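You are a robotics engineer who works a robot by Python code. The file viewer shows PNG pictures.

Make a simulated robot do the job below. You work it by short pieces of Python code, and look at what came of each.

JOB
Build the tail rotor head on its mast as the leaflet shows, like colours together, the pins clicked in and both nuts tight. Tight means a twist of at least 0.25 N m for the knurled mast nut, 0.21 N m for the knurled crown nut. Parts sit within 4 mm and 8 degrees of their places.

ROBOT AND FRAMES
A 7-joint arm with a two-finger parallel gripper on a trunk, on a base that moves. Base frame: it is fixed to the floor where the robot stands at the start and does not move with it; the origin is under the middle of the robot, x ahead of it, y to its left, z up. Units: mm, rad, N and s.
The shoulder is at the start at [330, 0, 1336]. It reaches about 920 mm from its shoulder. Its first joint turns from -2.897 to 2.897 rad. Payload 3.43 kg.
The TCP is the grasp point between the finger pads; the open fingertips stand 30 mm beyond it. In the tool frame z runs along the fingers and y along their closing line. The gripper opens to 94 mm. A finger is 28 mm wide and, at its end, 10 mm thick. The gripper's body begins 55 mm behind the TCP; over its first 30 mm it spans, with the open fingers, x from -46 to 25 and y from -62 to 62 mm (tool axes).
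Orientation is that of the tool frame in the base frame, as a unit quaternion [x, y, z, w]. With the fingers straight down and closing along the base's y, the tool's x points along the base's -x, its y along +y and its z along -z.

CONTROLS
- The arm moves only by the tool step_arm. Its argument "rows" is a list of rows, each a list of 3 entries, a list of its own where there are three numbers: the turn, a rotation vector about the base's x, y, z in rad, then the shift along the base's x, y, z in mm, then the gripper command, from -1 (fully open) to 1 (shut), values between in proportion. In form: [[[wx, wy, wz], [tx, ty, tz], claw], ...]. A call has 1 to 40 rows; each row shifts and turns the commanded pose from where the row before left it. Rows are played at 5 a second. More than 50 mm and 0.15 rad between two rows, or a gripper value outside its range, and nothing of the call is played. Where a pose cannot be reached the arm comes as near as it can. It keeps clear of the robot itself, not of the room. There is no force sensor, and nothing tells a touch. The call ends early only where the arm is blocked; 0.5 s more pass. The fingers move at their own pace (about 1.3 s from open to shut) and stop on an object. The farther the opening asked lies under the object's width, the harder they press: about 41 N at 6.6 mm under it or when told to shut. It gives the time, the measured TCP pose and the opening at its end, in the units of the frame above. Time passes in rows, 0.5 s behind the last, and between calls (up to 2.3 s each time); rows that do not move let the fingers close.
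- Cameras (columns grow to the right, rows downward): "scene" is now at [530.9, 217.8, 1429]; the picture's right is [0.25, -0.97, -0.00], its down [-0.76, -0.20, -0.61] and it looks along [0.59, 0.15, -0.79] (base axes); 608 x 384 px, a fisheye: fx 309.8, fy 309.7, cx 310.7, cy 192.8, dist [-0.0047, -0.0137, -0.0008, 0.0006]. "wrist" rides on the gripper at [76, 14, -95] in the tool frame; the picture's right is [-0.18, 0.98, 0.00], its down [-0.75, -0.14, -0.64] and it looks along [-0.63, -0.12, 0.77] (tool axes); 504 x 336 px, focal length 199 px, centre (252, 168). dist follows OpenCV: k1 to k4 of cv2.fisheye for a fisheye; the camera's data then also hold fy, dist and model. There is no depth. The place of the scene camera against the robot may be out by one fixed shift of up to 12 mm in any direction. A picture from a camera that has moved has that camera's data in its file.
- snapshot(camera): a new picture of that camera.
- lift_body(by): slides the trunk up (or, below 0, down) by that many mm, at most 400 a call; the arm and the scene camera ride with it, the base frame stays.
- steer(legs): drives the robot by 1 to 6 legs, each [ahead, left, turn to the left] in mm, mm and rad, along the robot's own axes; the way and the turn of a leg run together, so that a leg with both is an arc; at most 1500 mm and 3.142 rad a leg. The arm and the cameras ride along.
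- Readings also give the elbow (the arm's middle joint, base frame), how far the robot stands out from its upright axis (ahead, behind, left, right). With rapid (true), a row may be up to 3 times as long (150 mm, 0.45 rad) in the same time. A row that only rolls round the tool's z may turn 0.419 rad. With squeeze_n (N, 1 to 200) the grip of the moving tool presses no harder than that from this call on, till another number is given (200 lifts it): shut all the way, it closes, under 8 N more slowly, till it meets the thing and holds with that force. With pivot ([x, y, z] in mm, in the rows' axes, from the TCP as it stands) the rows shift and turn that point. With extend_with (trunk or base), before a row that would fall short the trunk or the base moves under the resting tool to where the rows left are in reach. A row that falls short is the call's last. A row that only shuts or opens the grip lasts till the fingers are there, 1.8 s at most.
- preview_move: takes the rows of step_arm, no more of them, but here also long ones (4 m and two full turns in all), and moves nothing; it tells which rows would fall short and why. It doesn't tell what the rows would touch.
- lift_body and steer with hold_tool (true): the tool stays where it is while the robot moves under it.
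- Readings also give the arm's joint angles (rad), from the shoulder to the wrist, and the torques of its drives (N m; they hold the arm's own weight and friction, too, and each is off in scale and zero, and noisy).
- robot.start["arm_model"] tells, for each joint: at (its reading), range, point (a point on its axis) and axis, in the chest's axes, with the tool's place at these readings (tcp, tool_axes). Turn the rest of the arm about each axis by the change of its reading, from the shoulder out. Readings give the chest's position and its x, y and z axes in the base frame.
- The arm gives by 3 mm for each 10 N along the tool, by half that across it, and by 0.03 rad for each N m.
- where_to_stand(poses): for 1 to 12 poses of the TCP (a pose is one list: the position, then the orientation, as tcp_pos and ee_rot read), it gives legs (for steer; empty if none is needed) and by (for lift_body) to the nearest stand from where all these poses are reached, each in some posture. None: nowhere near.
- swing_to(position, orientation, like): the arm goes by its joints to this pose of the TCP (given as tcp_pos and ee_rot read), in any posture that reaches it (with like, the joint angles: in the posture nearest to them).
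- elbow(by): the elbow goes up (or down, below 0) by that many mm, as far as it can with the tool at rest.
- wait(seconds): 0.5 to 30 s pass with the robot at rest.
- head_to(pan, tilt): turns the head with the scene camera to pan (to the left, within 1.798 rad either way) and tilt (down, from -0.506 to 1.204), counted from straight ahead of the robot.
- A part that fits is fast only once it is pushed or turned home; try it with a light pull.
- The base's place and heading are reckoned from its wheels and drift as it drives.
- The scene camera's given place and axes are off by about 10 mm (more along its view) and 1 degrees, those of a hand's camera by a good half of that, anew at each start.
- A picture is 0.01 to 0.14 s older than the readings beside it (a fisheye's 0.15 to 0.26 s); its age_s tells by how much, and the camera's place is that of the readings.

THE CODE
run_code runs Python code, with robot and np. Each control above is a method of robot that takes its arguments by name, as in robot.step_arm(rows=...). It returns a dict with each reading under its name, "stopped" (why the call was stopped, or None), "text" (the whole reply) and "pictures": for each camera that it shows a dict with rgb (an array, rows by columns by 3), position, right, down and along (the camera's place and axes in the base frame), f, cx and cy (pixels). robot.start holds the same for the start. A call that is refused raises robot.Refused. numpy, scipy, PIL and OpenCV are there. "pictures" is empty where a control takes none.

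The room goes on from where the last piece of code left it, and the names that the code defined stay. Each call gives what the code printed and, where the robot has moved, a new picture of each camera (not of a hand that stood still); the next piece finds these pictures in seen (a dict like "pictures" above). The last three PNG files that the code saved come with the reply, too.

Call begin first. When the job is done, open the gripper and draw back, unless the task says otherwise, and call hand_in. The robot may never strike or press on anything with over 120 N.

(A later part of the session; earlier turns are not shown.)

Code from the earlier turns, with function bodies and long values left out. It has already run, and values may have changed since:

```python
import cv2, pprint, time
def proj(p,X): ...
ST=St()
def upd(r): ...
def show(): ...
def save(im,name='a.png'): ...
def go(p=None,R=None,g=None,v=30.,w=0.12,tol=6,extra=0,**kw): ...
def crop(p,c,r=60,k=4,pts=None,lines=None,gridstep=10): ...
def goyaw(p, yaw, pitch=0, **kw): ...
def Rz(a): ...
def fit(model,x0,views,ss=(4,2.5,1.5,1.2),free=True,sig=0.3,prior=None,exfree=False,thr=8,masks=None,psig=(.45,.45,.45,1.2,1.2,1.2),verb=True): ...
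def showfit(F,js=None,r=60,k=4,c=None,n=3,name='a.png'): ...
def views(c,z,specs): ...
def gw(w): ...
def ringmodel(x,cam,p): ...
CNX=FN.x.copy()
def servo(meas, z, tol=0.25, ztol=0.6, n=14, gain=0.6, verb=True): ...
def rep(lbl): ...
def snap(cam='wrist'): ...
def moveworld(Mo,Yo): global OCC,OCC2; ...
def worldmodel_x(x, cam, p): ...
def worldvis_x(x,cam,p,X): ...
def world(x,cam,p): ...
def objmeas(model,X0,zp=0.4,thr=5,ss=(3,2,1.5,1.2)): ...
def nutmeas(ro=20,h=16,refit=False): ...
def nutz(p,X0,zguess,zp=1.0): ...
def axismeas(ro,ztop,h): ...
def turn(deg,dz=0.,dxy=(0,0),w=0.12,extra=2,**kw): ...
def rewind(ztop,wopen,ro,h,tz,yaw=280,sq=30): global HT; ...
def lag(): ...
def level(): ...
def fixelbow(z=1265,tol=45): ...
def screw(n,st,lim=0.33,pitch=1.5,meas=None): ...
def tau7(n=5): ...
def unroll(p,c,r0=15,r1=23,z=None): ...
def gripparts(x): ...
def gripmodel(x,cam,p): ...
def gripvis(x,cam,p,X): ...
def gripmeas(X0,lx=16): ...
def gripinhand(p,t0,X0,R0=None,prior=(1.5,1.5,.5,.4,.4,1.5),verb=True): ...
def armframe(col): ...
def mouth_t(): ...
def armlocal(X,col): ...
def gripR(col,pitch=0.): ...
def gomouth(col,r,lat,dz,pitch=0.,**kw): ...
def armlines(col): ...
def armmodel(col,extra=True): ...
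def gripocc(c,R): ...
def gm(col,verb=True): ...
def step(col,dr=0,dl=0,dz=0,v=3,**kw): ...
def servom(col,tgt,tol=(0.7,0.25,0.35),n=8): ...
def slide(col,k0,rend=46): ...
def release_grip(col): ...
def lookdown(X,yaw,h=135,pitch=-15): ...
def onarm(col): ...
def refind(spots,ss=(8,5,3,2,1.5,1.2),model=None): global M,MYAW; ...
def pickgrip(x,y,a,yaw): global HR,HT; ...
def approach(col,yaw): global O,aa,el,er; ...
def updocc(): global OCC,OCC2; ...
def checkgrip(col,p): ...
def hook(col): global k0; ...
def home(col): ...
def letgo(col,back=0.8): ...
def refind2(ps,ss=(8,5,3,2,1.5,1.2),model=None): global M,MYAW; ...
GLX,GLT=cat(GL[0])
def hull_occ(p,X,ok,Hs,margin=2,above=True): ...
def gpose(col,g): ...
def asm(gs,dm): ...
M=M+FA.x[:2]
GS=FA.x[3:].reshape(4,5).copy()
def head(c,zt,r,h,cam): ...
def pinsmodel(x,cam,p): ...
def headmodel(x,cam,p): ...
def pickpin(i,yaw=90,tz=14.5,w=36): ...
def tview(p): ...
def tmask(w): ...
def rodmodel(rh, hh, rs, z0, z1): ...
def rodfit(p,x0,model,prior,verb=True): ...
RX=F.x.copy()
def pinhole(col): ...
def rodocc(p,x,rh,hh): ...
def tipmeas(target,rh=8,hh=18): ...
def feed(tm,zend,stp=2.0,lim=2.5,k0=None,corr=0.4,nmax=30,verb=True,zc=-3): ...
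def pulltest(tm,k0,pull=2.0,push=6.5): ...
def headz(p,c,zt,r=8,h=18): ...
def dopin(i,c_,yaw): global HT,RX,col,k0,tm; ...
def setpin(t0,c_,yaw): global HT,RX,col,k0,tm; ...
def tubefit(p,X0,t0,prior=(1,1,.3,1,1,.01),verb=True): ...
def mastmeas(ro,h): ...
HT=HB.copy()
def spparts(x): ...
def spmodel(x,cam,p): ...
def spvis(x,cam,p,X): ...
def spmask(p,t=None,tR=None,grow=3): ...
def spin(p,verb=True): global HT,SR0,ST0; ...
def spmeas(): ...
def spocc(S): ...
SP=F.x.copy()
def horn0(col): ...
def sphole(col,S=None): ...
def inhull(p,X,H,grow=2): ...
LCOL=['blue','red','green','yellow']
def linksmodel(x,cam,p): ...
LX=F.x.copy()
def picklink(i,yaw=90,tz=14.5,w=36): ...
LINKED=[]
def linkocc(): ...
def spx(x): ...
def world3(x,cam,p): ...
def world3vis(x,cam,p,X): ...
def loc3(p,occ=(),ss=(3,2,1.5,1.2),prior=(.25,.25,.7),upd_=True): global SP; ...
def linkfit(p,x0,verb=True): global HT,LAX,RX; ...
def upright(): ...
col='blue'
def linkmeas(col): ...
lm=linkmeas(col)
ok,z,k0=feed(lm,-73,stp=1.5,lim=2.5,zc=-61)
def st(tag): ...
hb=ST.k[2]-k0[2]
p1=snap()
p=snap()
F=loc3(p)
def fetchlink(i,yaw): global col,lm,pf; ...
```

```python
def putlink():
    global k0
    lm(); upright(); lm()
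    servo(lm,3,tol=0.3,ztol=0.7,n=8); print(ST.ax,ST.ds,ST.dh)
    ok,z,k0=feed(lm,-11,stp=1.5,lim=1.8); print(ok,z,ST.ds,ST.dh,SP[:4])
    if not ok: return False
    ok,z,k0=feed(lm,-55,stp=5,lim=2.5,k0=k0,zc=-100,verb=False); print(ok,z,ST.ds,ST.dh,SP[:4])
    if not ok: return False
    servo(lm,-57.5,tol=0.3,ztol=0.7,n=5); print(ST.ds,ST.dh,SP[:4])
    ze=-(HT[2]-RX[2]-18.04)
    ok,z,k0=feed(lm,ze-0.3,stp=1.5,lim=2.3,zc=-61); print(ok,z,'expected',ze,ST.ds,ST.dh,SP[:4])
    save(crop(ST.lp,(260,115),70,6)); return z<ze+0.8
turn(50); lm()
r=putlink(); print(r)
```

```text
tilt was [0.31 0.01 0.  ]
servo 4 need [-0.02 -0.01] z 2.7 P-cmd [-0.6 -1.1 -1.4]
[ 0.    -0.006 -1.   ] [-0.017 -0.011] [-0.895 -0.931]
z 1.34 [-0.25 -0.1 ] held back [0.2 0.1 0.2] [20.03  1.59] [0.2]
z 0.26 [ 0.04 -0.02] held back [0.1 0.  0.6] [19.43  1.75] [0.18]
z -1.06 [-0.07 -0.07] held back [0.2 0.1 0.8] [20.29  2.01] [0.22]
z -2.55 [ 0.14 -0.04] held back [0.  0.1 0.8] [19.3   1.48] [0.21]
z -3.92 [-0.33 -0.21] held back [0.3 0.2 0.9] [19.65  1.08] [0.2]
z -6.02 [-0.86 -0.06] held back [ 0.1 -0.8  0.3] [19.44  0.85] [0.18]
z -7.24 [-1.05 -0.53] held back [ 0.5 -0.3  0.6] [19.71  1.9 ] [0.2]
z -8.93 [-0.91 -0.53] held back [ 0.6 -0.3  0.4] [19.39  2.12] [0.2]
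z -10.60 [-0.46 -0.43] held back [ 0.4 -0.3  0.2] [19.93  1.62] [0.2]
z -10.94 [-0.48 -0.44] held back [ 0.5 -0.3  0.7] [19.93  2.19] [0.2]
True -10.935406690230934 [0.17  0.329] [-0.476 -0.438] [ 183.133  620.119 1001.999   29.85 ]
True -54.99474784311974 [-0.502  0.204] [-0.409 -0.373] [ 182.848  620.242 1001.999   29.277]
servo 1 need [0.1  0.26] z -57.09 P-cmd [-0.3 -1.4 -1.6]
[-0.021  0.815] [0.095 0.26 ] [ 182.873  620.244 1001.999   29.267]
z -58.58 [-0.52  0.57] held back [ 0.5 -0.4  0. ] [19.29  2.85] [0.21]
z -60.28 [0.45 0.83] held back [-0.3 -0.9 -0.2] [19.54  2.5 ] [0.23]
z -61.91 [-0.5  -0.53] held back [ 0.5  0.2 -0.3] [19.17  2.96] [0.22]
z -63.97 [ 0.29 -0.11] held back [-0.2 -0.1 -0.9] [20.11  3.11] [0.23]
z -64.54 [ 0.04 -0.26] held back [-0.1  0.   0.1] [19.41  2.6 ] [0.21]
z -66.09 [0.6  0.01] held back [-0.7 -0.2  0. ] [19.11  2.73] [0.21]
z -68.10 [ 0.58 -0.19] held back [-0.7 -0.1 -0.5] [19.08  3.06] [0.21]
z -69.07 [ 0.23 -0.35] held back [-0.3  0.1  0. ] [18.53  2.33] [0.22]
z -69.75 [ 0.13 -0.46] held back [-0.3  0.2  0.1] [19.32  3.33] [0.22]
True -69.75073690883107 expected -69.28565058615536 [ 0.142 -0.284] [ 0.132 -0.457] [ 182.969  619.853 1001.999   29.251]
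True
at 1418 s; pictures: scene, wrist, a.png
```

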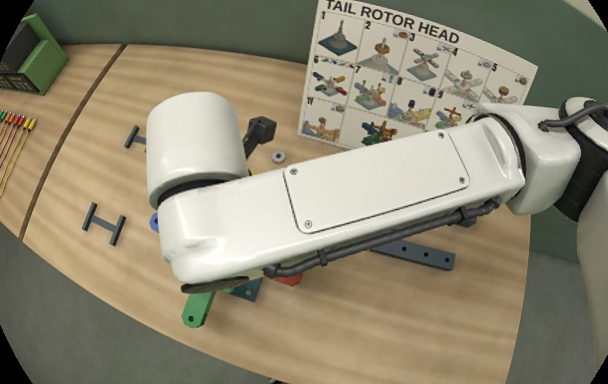

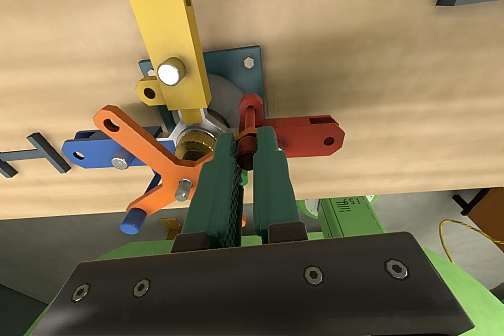

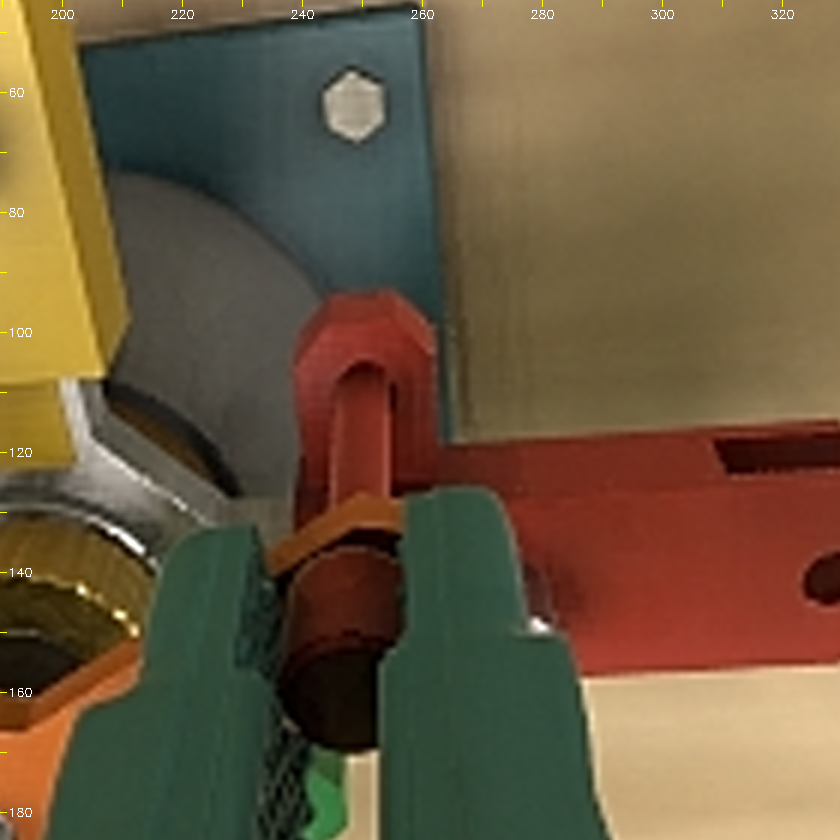

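```python
def droplink():
    go(ST.cp+[0,0,-0.8],v=2,extra=2,tol=20); d,z=lm(); print('last',round(z,2),(ST.k-k0).round(1))
    go(g=gw(34),extra=3,tol=9); go(ST.cp+[0,0,35],v=7,extra=1); LINKED.append(col)
    p=snap(); F=loc3(p); print(SP[:4],F.rms)
    G=fit(headmodel,np.r_[sphole(col)[:2],1020,7.87,18.04],[p],free=False,prior=[.6,.6,2,.01,.01],thr=5); print(sphole(col))
    save(crop(p,(255,110),100,4),'b.png')
droplink()
fetchlink(2,92)
```

```text
last -70.33 [-0.2  0.2  0.3]
[ 183.141  619.662 1001.999   29.782] [0.24]
x [ 216.08  565.59 1019.32    7.87   18.04] sd [0.42 0.14 0.77 0.01 0.01] rms [0.48] n [32]
[ 215.156  563.72  1001.999]
servo 2 need [ 0.26 -0.26] z 42.01 P-cmd [-1.6 -2.  -2.1]
servo 3 need [ 0.24 -0.2 ] z 14.6 P-cmd [-1.3 -1.6 -3.3]
[ 0.264 -0.198 14.602] [0.41] [65]
w 14.9
x [-0.12 -0.38 14.61  0.63  0.38 86.33  3.9 ] sd [0.29 0.23 0.36 0.2  0.22 0.01 0.01] rms [0.13] n [37]
tip in tool [  0.834   0.201 100.931]
[1.427 1.495] 9.316000188489284 [0.21] [274] [-0.551  0.455  1.149] [-1.178 -0.641  0.741  1.041 -0.381 -1.399] [-0.002 -0.005 -1.   ]
p [ 128.1  586.4 1112.6] yaw 91.8 z-axis [ 0.004  0.005 -1.   ] w 14.9 q [-0.09  1.3  -1.69  2.35  1.28 -1.68  0.84] t 1445.5
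at 1446 s; pictures: scene, wrist, b.png, a.png
```

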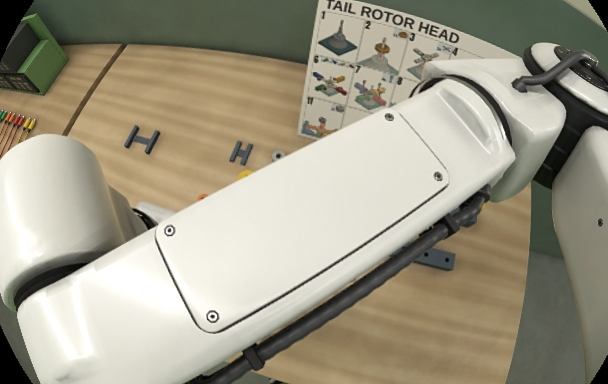

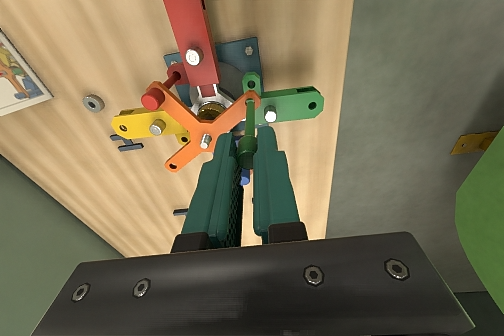

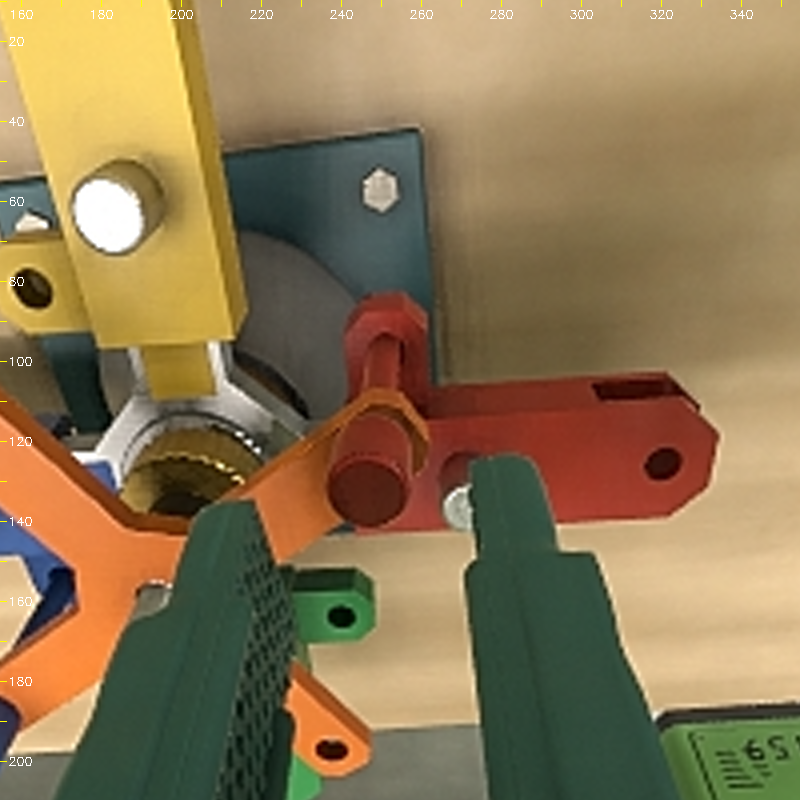

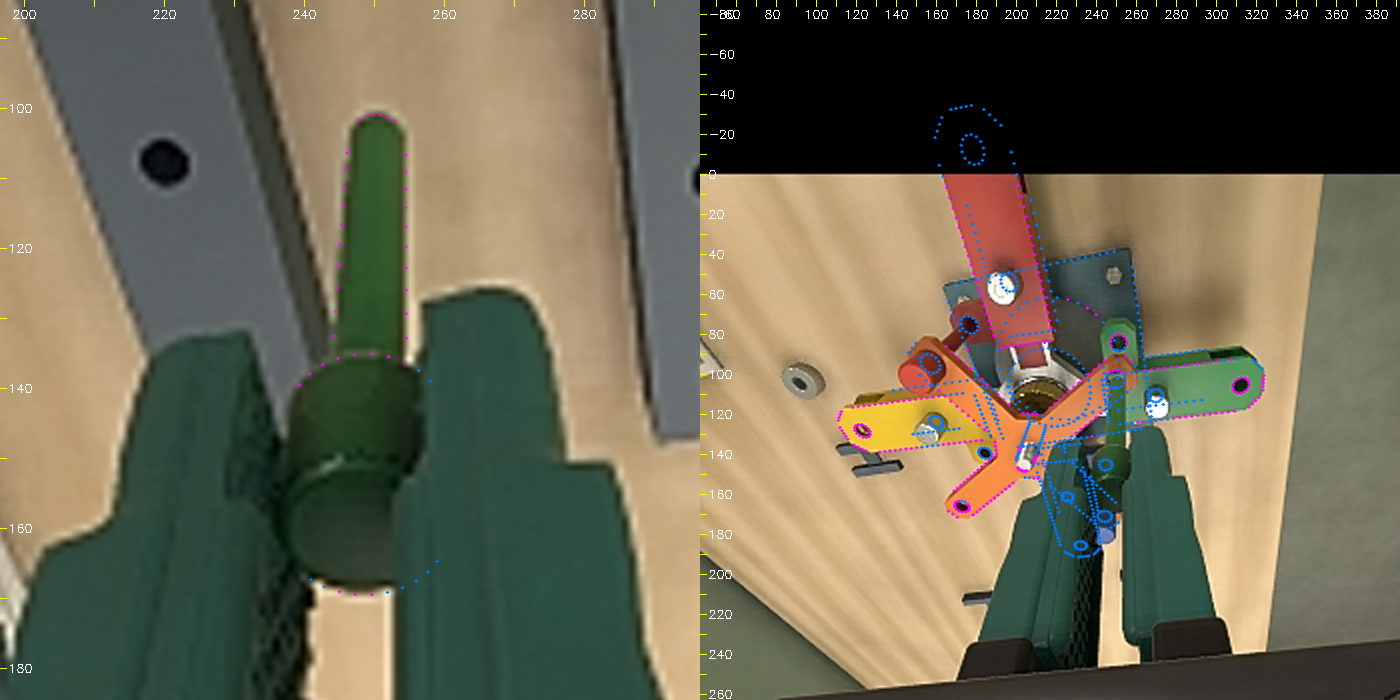

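```python
for i in range(4):
    upd(robot.wait(seconds=1.5)); d,z=lm(); print(SP[:4],ST.lF.rms,d,ST.ds,ST.dh)
showfit(ST.lF,r=90,k=6,c=np.r_[M,990])
```

```text
[ 182.419  620.233 1001.999   30.978] [0.18] [1.548 1.563] [1.548 1.563] [1.039 2.915]
[ 182.357  620.262 1001.999   30.959] [0.17] [1.506 1.603] [1.506 1.603] [1.062 2.908]
[ 182.338  620.263 1001.999   30.959] [0.17] [1.503 1.598] [1.503 1.598] [1.074 2.905]
[ 182.328  620.262 1001.999   30.968] [0.16] [1.503 1.578] [1.503 1.578] [1.076 2.897]
at 1452 s; pictures: scene, wrist, a.png
```

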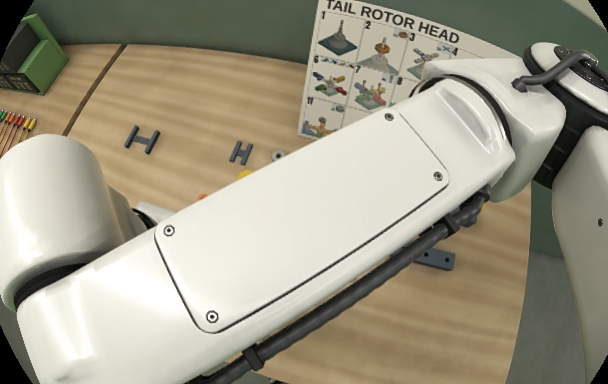

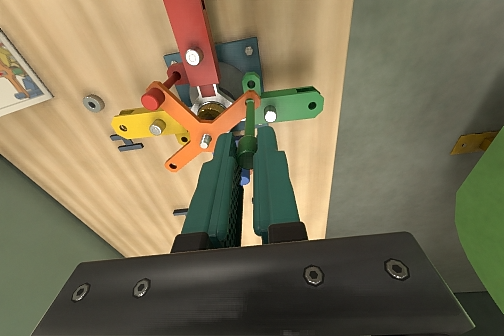

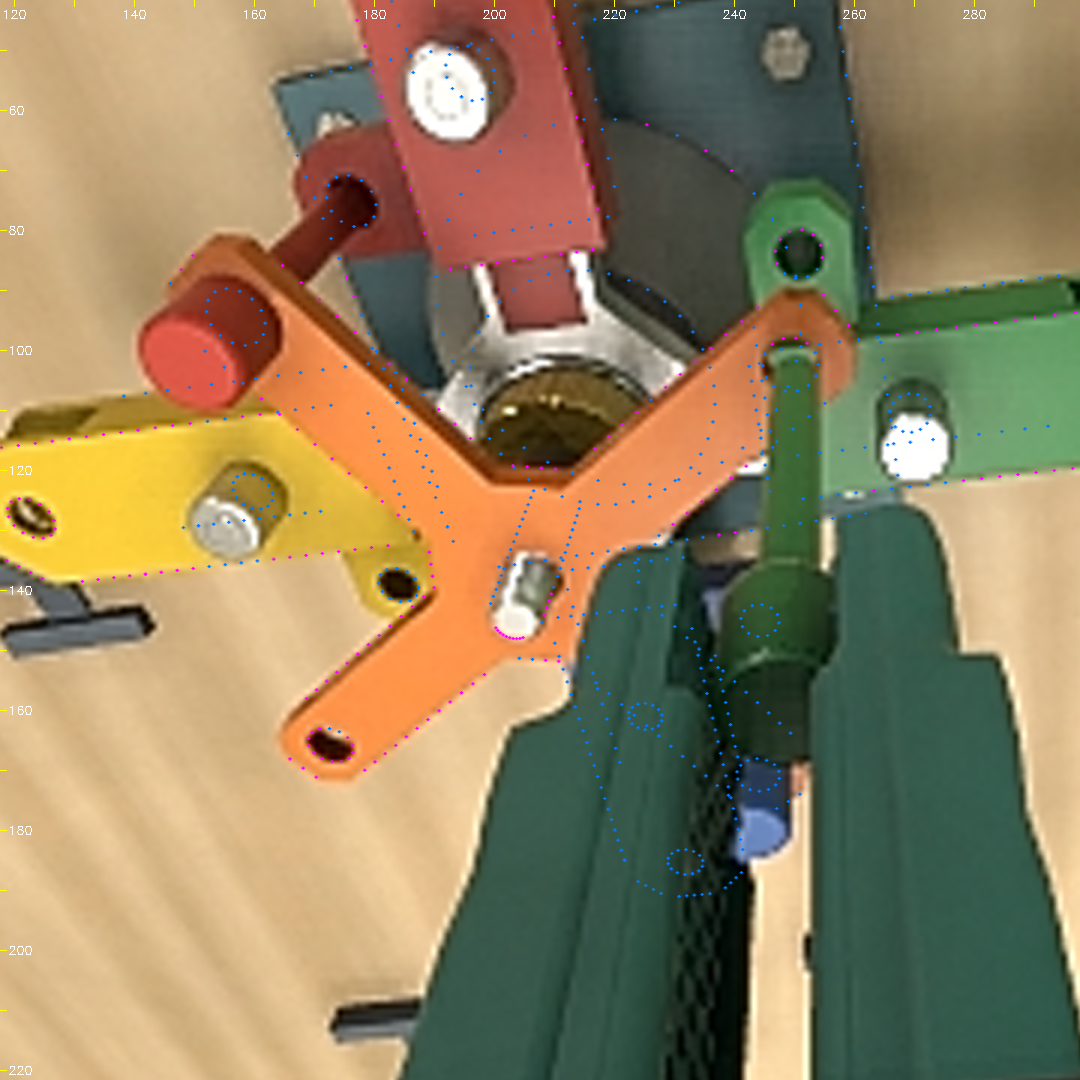

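```python
r=putlink(); print(r)
```

```text
tilt was [ 0.34 -0.05  0.  ]
servo 7 need [ 0.17 -0.09] z 2.67 P-cmd [-2.  -1.  -2.5]
[-0.    -0.006 -1.   ] [ 0.168 -0.092] [-0.265  1.16 ]
z 1.56 [0.49 0.99] held back [-0.4 -1.   0.4] [18.38  1.98] [0.19]
z 0.15 [-0.03  0.39] held back [-0.1 -0.4  0.5] [18.91  2.08] [0.18]
z -1.65 [-0.11  0.38] held back [-0.2 -0.4  0.2] [18.92  1.55] [0.18]
z -3.18 [-0.08  0.3 ] held back [ 0.1 -0.4  0.2] [19.43  1.97] [0.17]
z -4.64 [-0.09  0.26] held back [-0.1 -0.4  0.2] [18.97  1.6 ] [0.17]
z -6.08 [-0.62  1.41] held back [ 0.3 -1.   0.3] [18.25  2.13] [0.16]
z -7.36 [-0.62  1.24] held back [ 0.2 -1.   0.5] [18.71  1.98] [0.16]
z -8.77 [-0.49  1.01] held back [ 0.3 -0.8  0.6] [18.51  2.15] [0.17]
z -10.34 [-0.49  0.97] held back [ 0.4 -0.9  0.5] [18.54  1.95] [0.18]
z -10.97 [-0.44  0.94] held back [ 0.6 -1.1  0.7] [18.8   1.59] [0.16]
True -10.965676726856941 [-0.056  0.326] [-0.443  0.936] [ 182.711  620.325 1001.999   30.317]
True -55.445746125484106 [-0.075  0.053] [-0.187 -0.26 ] [ 182.965  620.166 1001.999   29.234]
servo 5 need [-0.34  0.52] z -57.42 P-cmd [-1.1 -2.1 -3.1]
[-0.068  0.707] [-0.344  0.515] [ 182.937  620.186 1001.999   29.418]
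z -59.10 [0.15 0.51] held back [-0.3 -0.3 -0.2] [17.64  3.23] [0.19]
z -60.39 [-0.03 -0.17] held back [-0.1  0.4  0. ] [18.54  2.93] [0.21]
z -61.24 [-0.2  -0.28] held back [0.  0.4 0.7] [18.46  3.77] [0.16]
z -63.48 [0.23 0.23] held back [-0.4 -0.2 -0.1] [18.28  3.35] [0.18]
z -64.99 [-0.17  0.2 ] held back [-0.  -0.1 -0.1] [17.96  2.93] [0.16]
z -67.12 [ 0.25 -0.47] held back [-0.4  0.6 -0.7] [17.98  3.53] [0.19]
z -68.01 [ 0.34 -0.27] held back [-0.5  0.4 -0.1] [17.71  2.92] [0.16]
z -69.16 [ 0.16 -0.62] held back [-0.3  0.8  0.3] [17.76  2.8 ] [0.22]
z -69.41 [ 0.2  -0.65] held back [-0.4  0.9  0.8] [17.88  2.58] [0.23]
True -69.41173354241778 expected -69.28276449739727 [ 0.127 -0.562] [ 0.202 -0.653] [ 182.677  620.098 1001.999   29.421]
True
at 1478 s; pictures: scene, wrist, a.png
```

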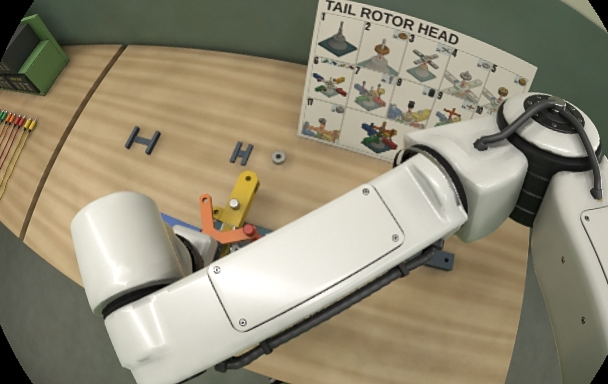

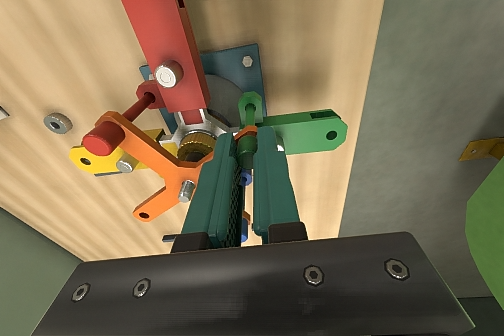

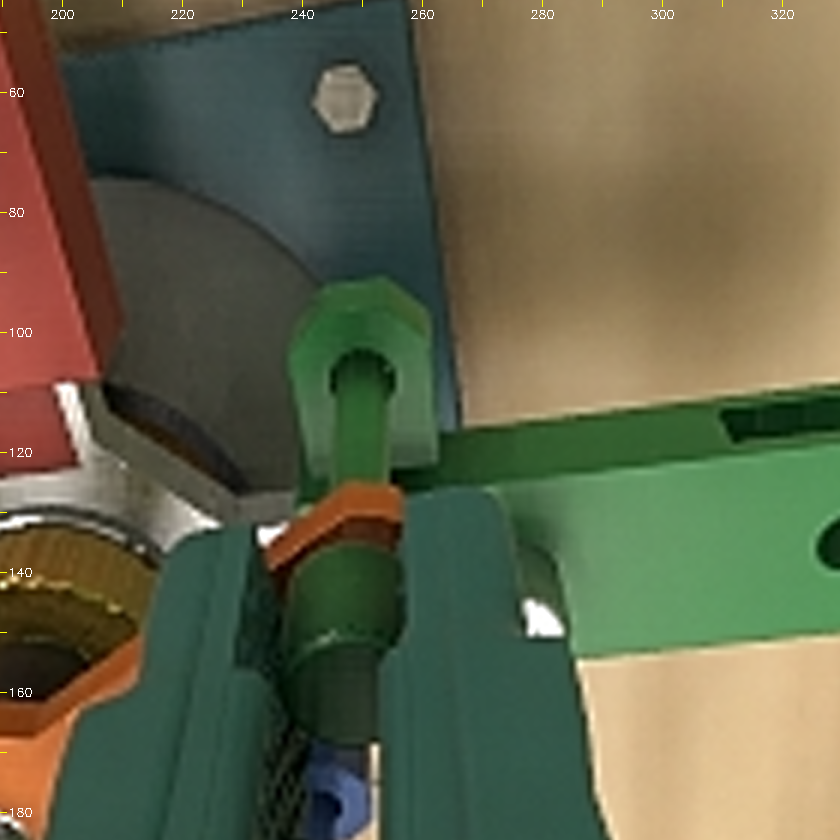

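```python
droplink()
fetchlink(3,147)
```

```text
last -69.45 [-0.4  1.   1.6]
[ 182.921  620.137 1001.999   29.651] [0.17]
x [ 126.66  588.33 1020.43    7.87   18.04] sd [0.12 0.4  0.68 0.01 0.01] rms [0.12] n [34]
[ 126.905  588.25  1001.999]
elbow 1330.7 -> 1265.3
servo 3 need [-0.15 -0.27] z 41.25 P-cmd [-0.7 -0.7 -0.3]
servo 6 need [0.27 0.12] z 15.26 P-cmd [-1.1 -1.1  1.1]
[-0.205 -0.246 15.258] [0.18] [33]
w 14.6
x [-1.1  -0.73 14.99  0.31  0.6  86.33  3.9 ] sd [0.29 0.23 0.36 0.19 0.23 0.01 0.01] rms [0.15] n [35]
tip in tool [ -0.643   0.17  101.314]
elbow 1333.7 -> 1276.1
[1.154 0.833] 12.105247885413746 [0.18] [283] [ 0.172  0.044 -0.043] [-0.052 -0.034  1.282 -0.587  0.331  0.181] [ 0.002 -0.012 -1.   ]
p [ 239.1  652.1 1114.5] yaw 147.0 z-axis [ 0.004  0.001 -1.   ] w 14.5 q [-0.15  1.25 -1.54  1.95  1.28 -1.72 -0.51] t 1512.1
at 1512 s; pictures: scene, wrist, b.png, a.png
```

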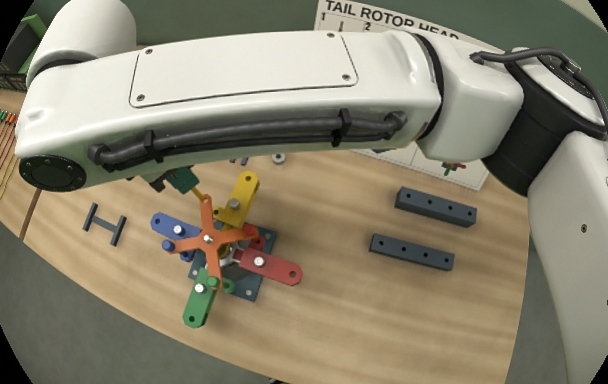

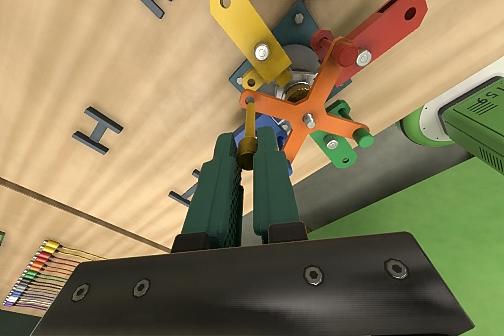

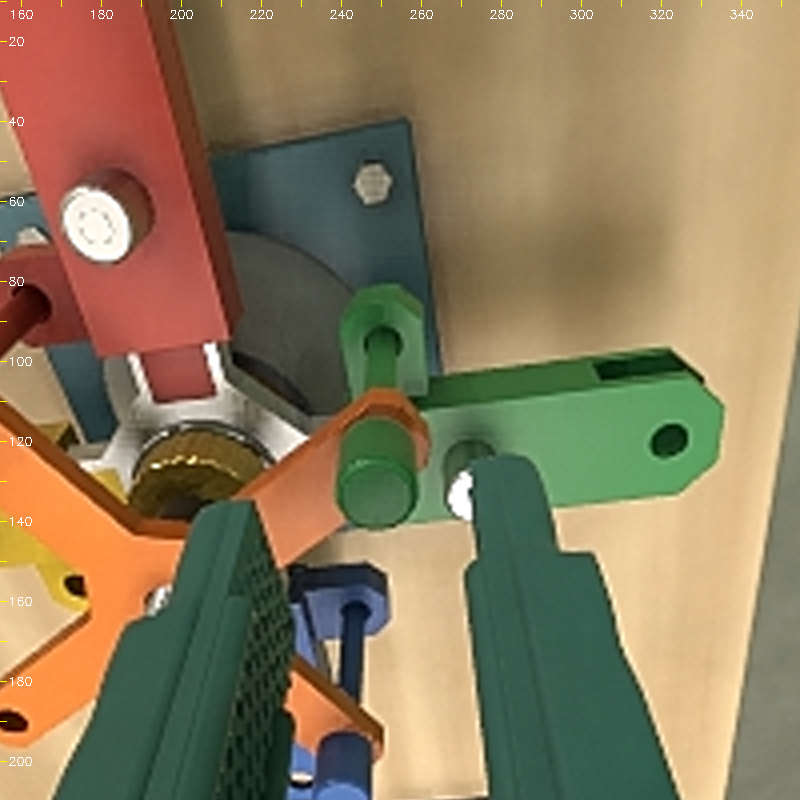

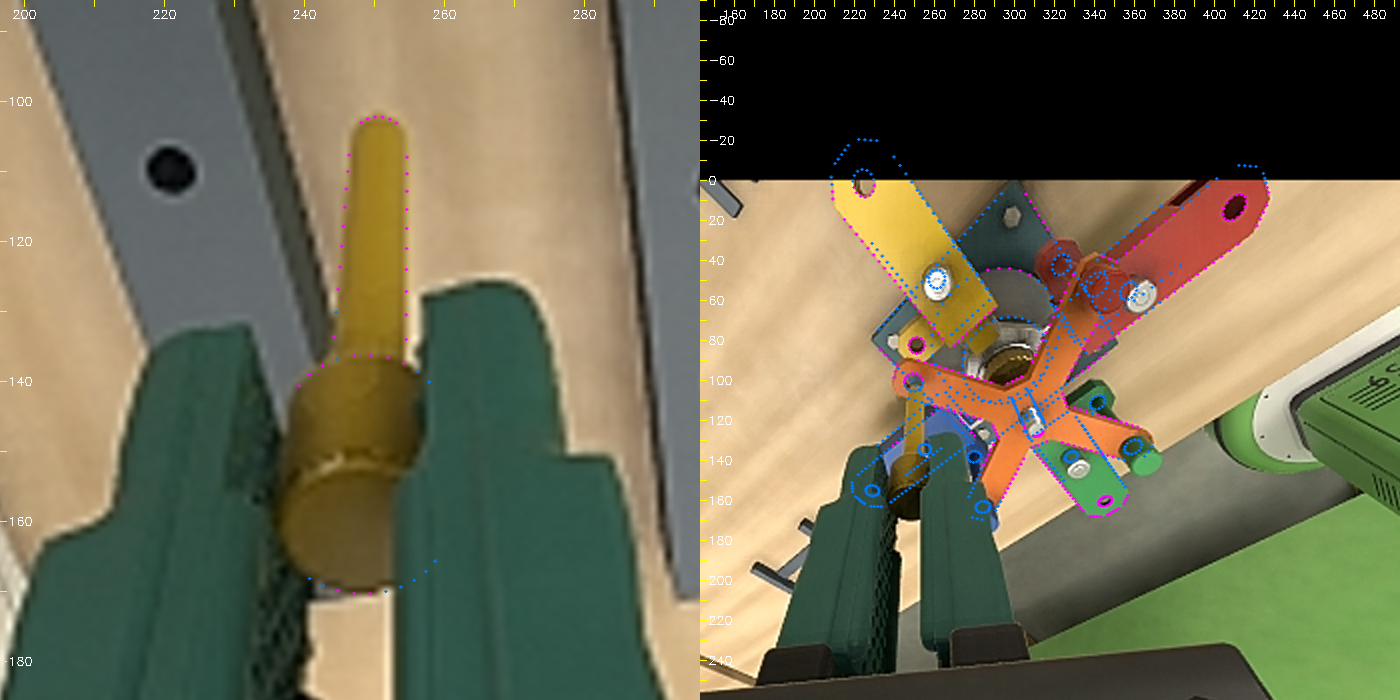

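```python
r=putlink(); print(r)
```

```text
tilt was [0.68 0.08 0.  ]
servo 7 need [-0.09 -0.07] z 2.8 P-cmd [ 0.5 -1.2 -0.3]
[-0.003  0.    -1.   ] [-0.09  -0.071] [-0.466 -1.385]
z 2.16 [-0.07 -0.91] held back [0.  0.7 0.9] [22.2   2.05] [0.19]
z 0.23 [0.33 0.25] held back [-0.4 -0.2  0.4] [21.95  1.57] [0.17]
z -0.93 [0.19 0.12] held back [-0.4 -0.1  0.8] [22.32  2.32] [0.17]
z -3.32 [-0.07 -0.09] held back [-0.3  0.1 -0.1] [21.84  1.96] [0.2]
z -3.95 [-0.24 -0.25] held back [-0.   0.2  0.8] [21.73  2.21] [0.17]
z -6.01 [ 0.11 -1.32] held back [-0.7  0.1  0.2] [22.23  2.51] [0.18]
z -7.05 [-0.07 -1.5 ] held back [-0.6  0.4  0.7] [21.79  2.6 ] [0.16]
z -8.53 [-0.61 -0.73] held back [-0.1 -0.1  0.7] [21.81  2.16] [0.19]
z -9.95 [-0.45 -0.83] held back [-0.1  0.3  0.8] [21.47  1.87] [0.18]
z -11.52 [ 0.27 -0.74] held back [-0.9  0.3  0.2] [21.52  2.15] [0.18]
True -11.522909719752988 [0.567 0.589] [ 0.274 -0.741] [ 183.101  620.161 1001.999   29.738]
True -55.133114923126755 [0.185 0.361] [-0.112  0.249] [ 182.615  619.781 1001.999   28.879]
servo 2 need [0.23 0.12] z -57.43 P-cmd [-0.1 -1.5 -1.6]
[0.474 0.233] [0.229 0.122] [ 182.611  619.711 1001.999   28.904]
z -58.27 [-0.29  0.01] held back [0.5 0.1 0.7] [21.67  2.66] [0.2]
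z -59.60 [-0.09 -0.02] held back [0.3 0.1 0.8] [21.75  3.29] [0.22]
z -61.00 [0.12 0.15] held back [ 0.1 -0.1  0.9] [21.63  2.9 ] [0.18]
z -62.67 [-0.02  0.01] held back [0.2 0.  0.8] [21.84  2.48] [0.21]
z -63.98 [-0.31 -0.14] held back [0.5 0.1 1. ] [21.02  2.06] [0.19]
z -65.47 [-0.52 -0.31] held back [0.8 0.4 1. ] [21.88  3.16] [0.22]
z -67.10 [ 0.36 -0.23] held back [-0.1  0.3  0.8] [21.43  2.8 ] [0.21]
z -69.03 [-0.1 -0.4] held back [0.3 0.5 0.4] [22.01  3.32] [0.23]
z -69.43 [-0.11 -0.36] held back [0.3 0.5 0.8] [22.43  3.07] [0.21]
True -69.4315119211551 expected -69.28403150833279 [ 0.089 -0.148] [-0.107 -0.364] [ 182.535  619.729 1001.999   28.945]
True
at 1538 s; pictures: scene, wrist, a.png
```

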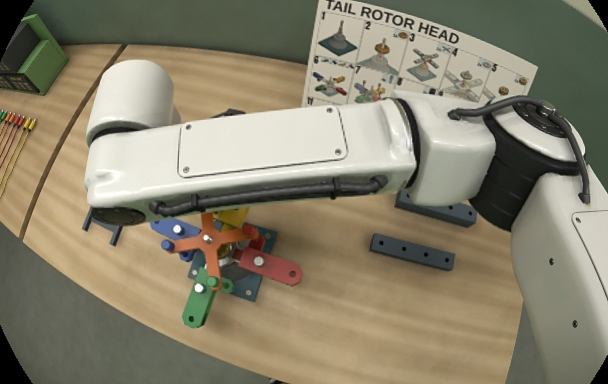

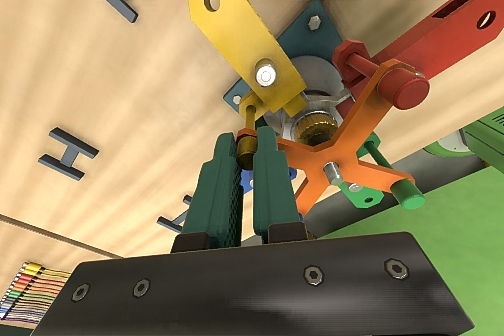

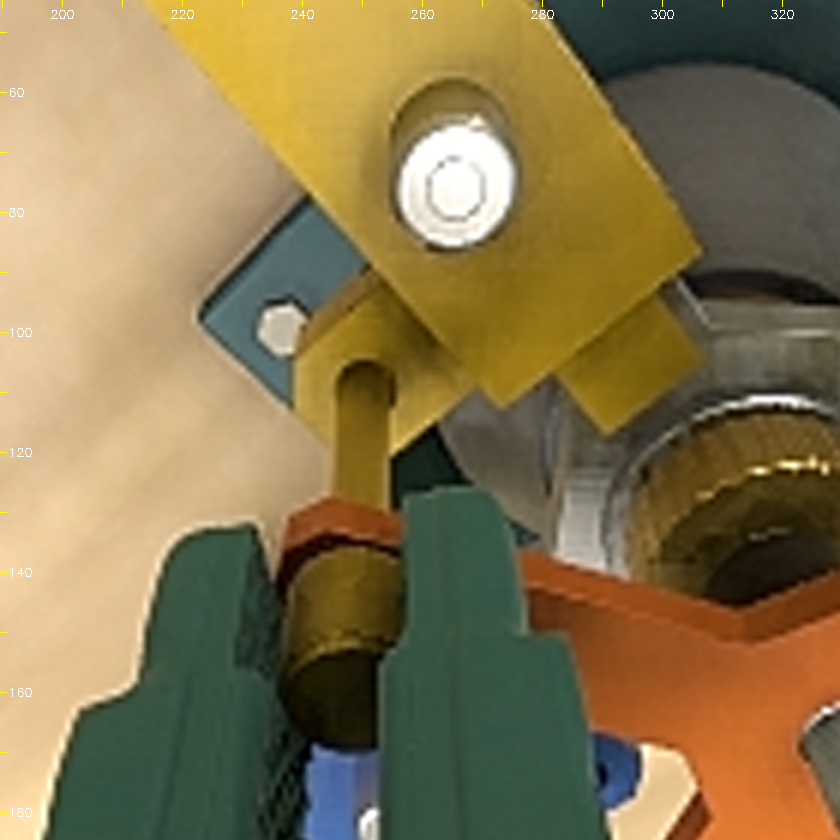

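```python
droplink()
go(np.r_[ST.cp[:2],1090],v=20,g=gw(94)); goyaw([330,600,1080],60); goyaw([375,605,960],20,extra=1); fixelbow()
print(CNX)
cp=views(np.r_[CNX[:2],0],935,[(0,22,0),(60,15,0),(120,15,0)])
F=fit(ringmodel,CNX,cp,ss=(7,4,2.5,1.5,1.2),prior=[5,5,2,1,1,2],thr=5); print(F.d.round(2))
showfit(F,r=35,k=7)
```

```text
last -70.23 [ 0.9 -0.3  0.8]
[ 182.573  619.823 1001.999   28.653] [0.21]
x [ 239.34  650.43 1019.69    7.87   18.04] sd [0.29 0.3  0.71 0.01 0.01] rms [0.3] n [32]
[ 239.136  650.73  1001.999]
elbow 1180.9 -> 1268.3
[400.396 610.498 872.929  13.513   5.501  12.456]
x [401.1  608.45 871.72  11.64   5.29  11.87] sd [0.35 0.34 0.64 0.12 0.15 0.5 ] rms [0.72, 0.53, 0.35] n [26, 26, 18]
[[ 0.27  0.09  0.15  0.07 -0.16  0.02]
 [-0.17  0.5   0.19  0.25  0.07  0.04]
 [-0.11 -0.58 -0.28 -0.3   0.04  0.04]]
at 1555 s; pictures: scene, wrist, b.png, a.png
```

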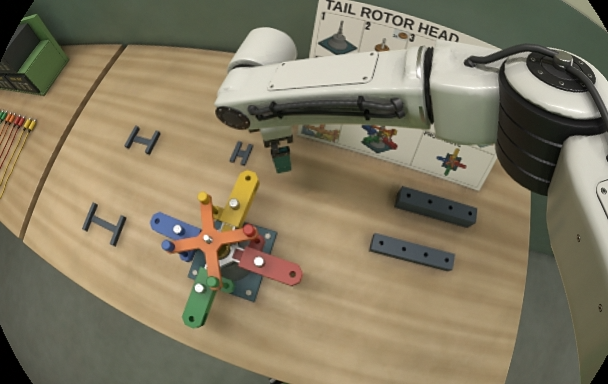

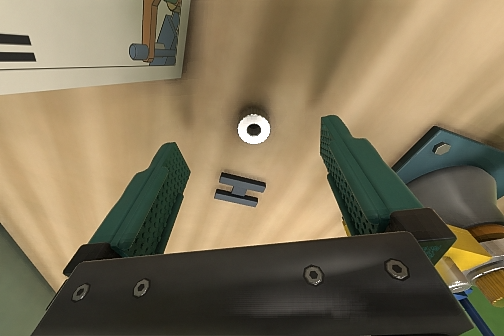

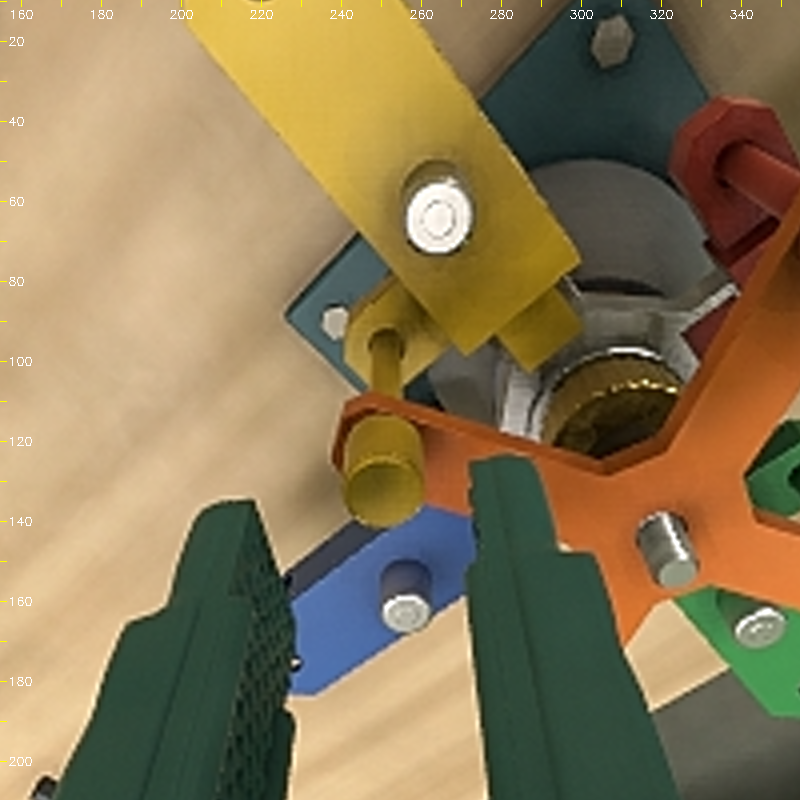

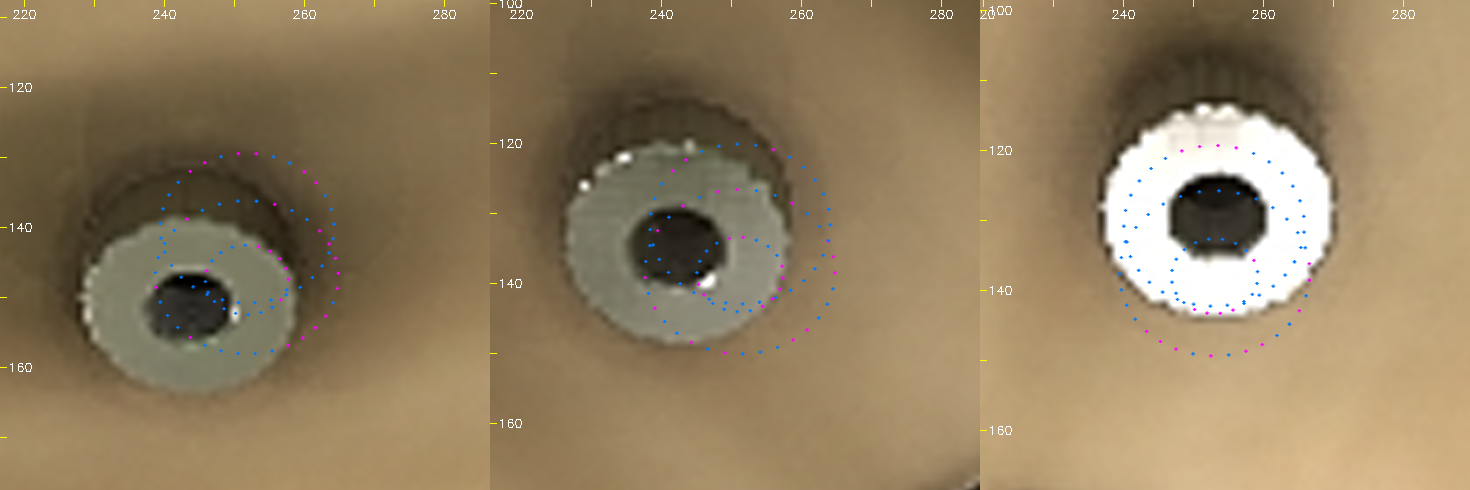

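```python
from scipy.optimize import least_squares
uvs=[(243.6,151.2),(242.3,134.7),(253.4,129.0)]
s_=least_squares(lambda X:np.concatenate([proj(p,X[None])[0]-uv for p,uv in zip(cp,uvs)]),CNX[:3]); print(s_.x,s_.fun)
F=fit(ringmodel,np.r_[s_.x,13.8,5.5,12.5],cp,ss=(3,2,1.5,1.2),prior=[5,5,2,1,1,2],thr=5); print(F.d.round(2)); CN=F.x.copy()
showfit(F,r=35,k=7)
Mt=np.r_[M,0]
save(np.vstack([cv2.resize(cv2.rotate(p['rgb'],cv2.ROTATE_180),None,fx=2,fy=2,interpolation=cv2.INTER_CUBIC) for p in cp[:1]]),'b.png')
```

```text
[403.818 600.348 871.662] [ 0.125  0.563  0.754  0.073  0.13  -0.632]
x [403.76 600.4  872.3   13.49   5.65  12.73] sd [0.32 0.31 0.6  0.07 0.07 0.29] rms [0.22, 0.28, 0.21] n [63, 61, 60]
[[ 0.39  0.    0.09 -0.01 -0.22  0.03]
 [-0.52  0.55  0.17  0.22  0.2   0.05]
 [ 0.12 -0.55 -0.29 -0.28 -0.08  0.02]]
at 1555 s; pictures: a.png, b.png
```

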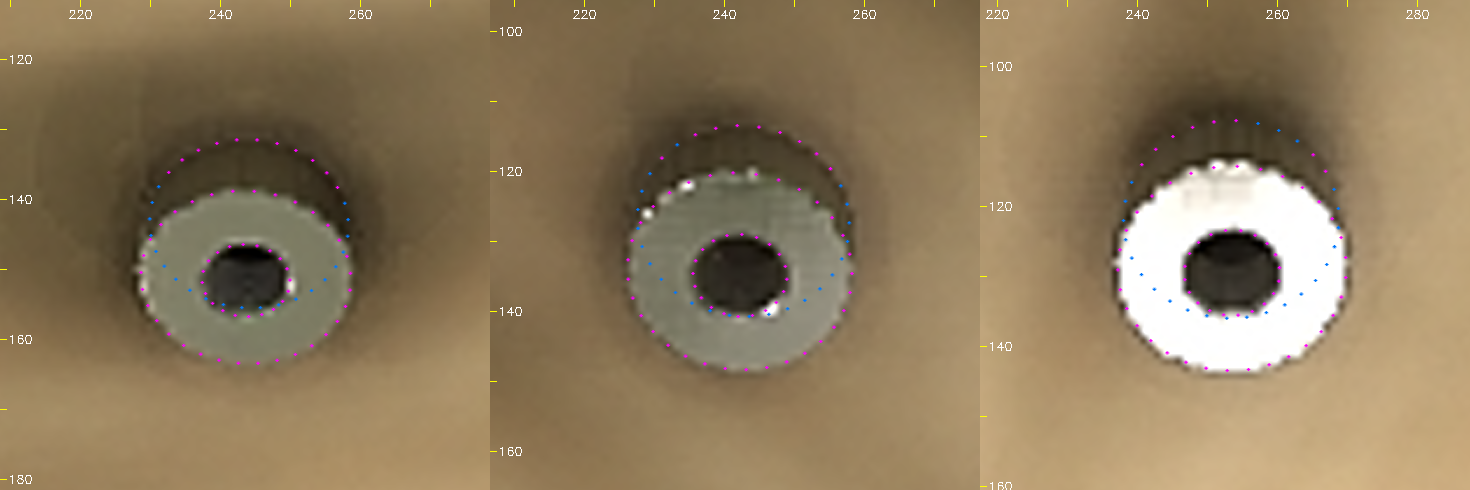

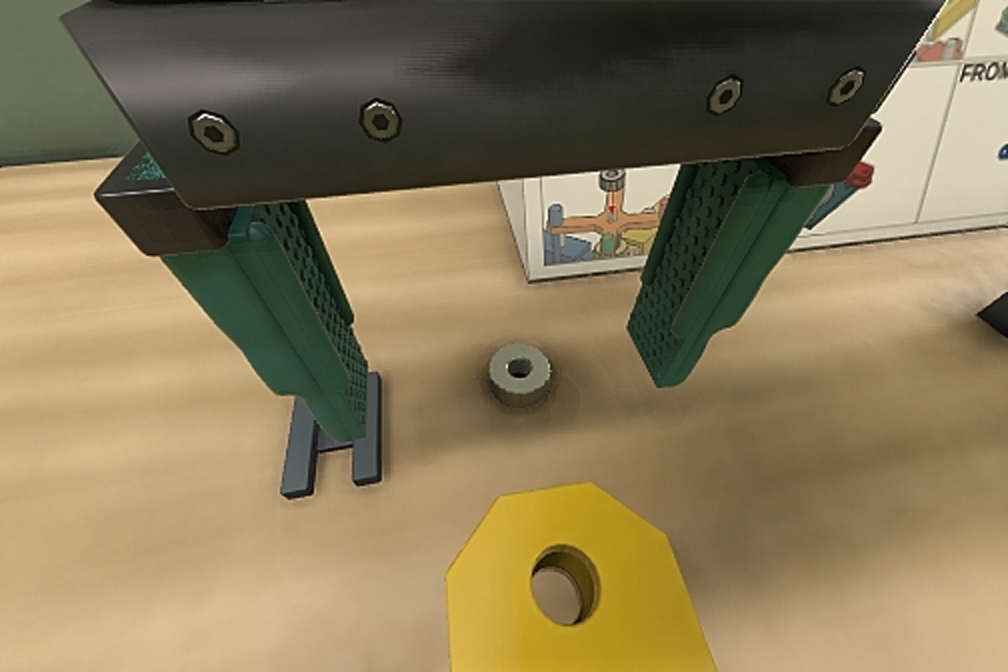

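```python
c,R=gpose('yellow',GS[0]); Y=GLX@R.T+c; print('yellow reaches X',Y[:,0].max(),'top',Y[:,2].max(),'Y',Y[Y[:,0]>300][:,1].min(),Y[Y[:,0]>300][:,1].max(),'body from X',CN[0]-62)
goyaw(np.r_[CN[:2],930],90,g=gw(46),extra=2); fixelbow()
f=objmeas(ringmodel,CN)
servo(f,CN[2]+42,tol=0.5,ztol=1.5,n=4); print(ST.lt,ST.lF.rms,ST.lF.n,ST.lF.x); show()
showfit(ST.lF,r=60,k=6)
```

```text
yellow reaches X 326.2360665459186 top 950.4739556280849 Y 598.2612016234839 633.4538568020646 body from X 341.7593760530958
servo 2 need [-0.07  0.43] z 914.95 P-cmd [ 0.5 -1.  -0.1]
[-0.509 -0.061 42.643] [0.43] [54] [ 0.438 -0.289 -0.098 -0.     0.001  0.   ]
p [403.8 599.9 915.2] yaw 90.1 z-axis [-0.003 -0.003 -1.   ] w 46.3 q [-0.13  1.26 -1.96  1.32  1.34 -1.13 -0.01] t 1558.2
at 1558 s; pictures: scene, wrist, a.png
```

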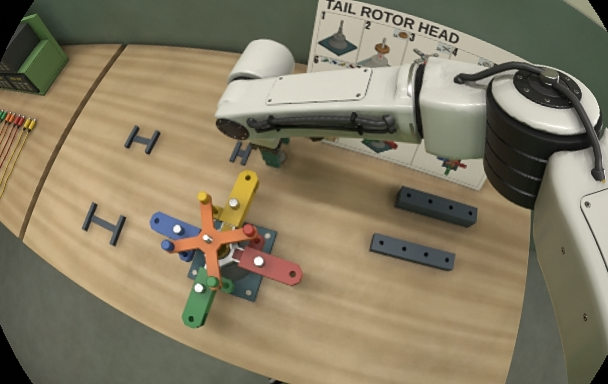

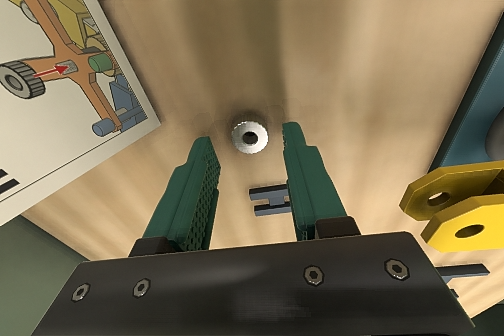

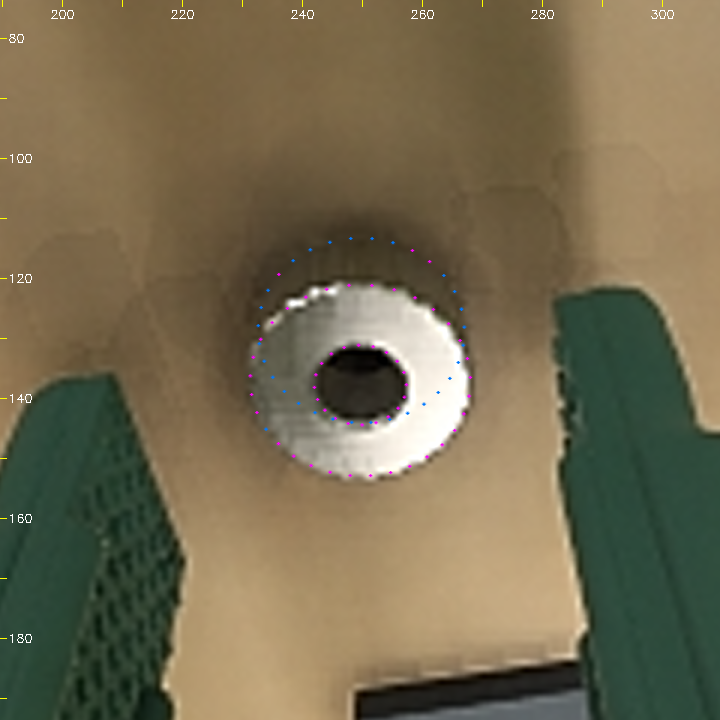

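```python
servo(f,CN[2]+29,tol=0.5,ztol=1.2,n=3)
d,z=servo(f,CN[2]+20.3,tol=0.3,ztol=0.5,n=7); print(ST.lt,ST.lF.rms,ST.lF.n,ST.lF.x); t0=ST.lt.copy()
assert np.linalg.norm(d)<0.9
go(g=1.0,squeeze_n=40,extra=3); print('w',ST.w)
go(ST.cp+[0,0,10],v=3,extra=1); go(ST.cp+[0,0,50],v=10,extra=2)
p=snap(); CN0=CN.copy(); CN0[5]=12.2; F=tubefit(p,CN0,t0*[1,0,1]+[0,-0.5,0]); print(F.tR[:,2]); showfit(F,r=50,k=8)
```

```text
servo 2 need [-0.2  -0.46] z 901.32 P-cmd [ 0.1 -0.2 -0.4]
servo 7 need [-0.81  0.46] z 892.9 P-cmd [-0.7 -0.2 -0.6]
[-0.496  0.726 20.6  ] [0.53] [54] [-1.063 -0.137 -0.209  0.001  0.    -0.   ]
Traceback (most recent call last):
  File "code163", line 3, in <module>
    assert np.linalg.norm(d)<0.9
           ^^^^^^^^^^^^^^^^^^^^^
AssertionError
at 1565 s; pictures: scene, wrist
```

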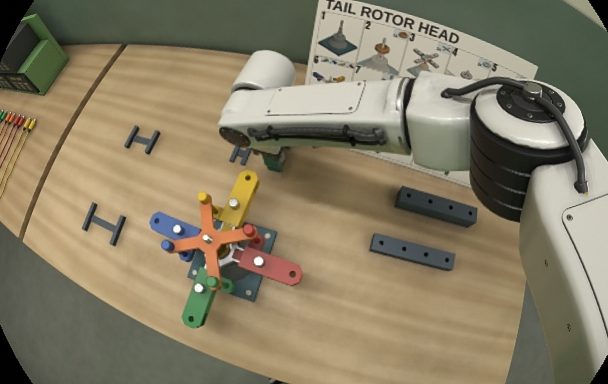

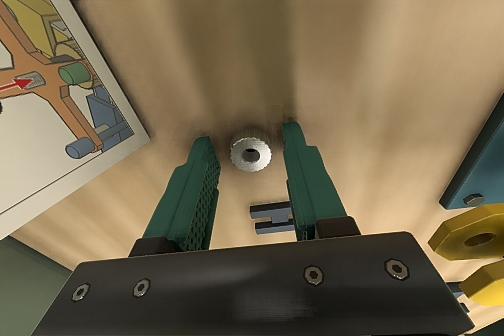

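```python
d,z=servo(f,CN[2]+20.4,tol=0.45,ztol=0.6,n=5,gain=0.5); print(ST.lt,ST.lF.rms,ST.lF.n,ST.lF.x); t0=ST.lt.copy()
assert abs(t0[0])<0.8 and abs(t0[1])<1.5
go(g=1.0,squeeze_n=40,extra=3); print('w',ST.w)
go(ST.cp+[0,0,10],v=3,extra=1); go(ST.cp+[0,0,50],v=10,extra=2)
p=snap(); CN0=CN.copy(); CN0[5]=12.2; F=tubefit(p,CN0,t0*[1,0,1]+[0,-0.5,0]); print(F.tR[:,2]); showfit(F,r=50,k=8)
```

```text
servo 1 need [-0.26  0.29] z 892.72 P-cmd [-0.3 -0.5 -0.5]
[-0.322  0.182 20.418] [0.44] [54] [-0.497 -0.315 -0.031  0.003  0.002  0.   ]
w 26.7
x [ 1.06 -1.01 60.71 -0.5  -0.26  0.  ] sd [0.11 0.19 0.27 0.62 0.8  0.01] rms [0.29] n [40]
in tool [-0.878 -0.102 20.359] world [404.817 599.389 933.01 ] [-0.502 -0.259  0.   ]
bottom in tool [-0.787 -0.19  32.559]
[-0.007  0.007 -1.   ]
at 1570 s; pictures: scene, wrist, a.png
```

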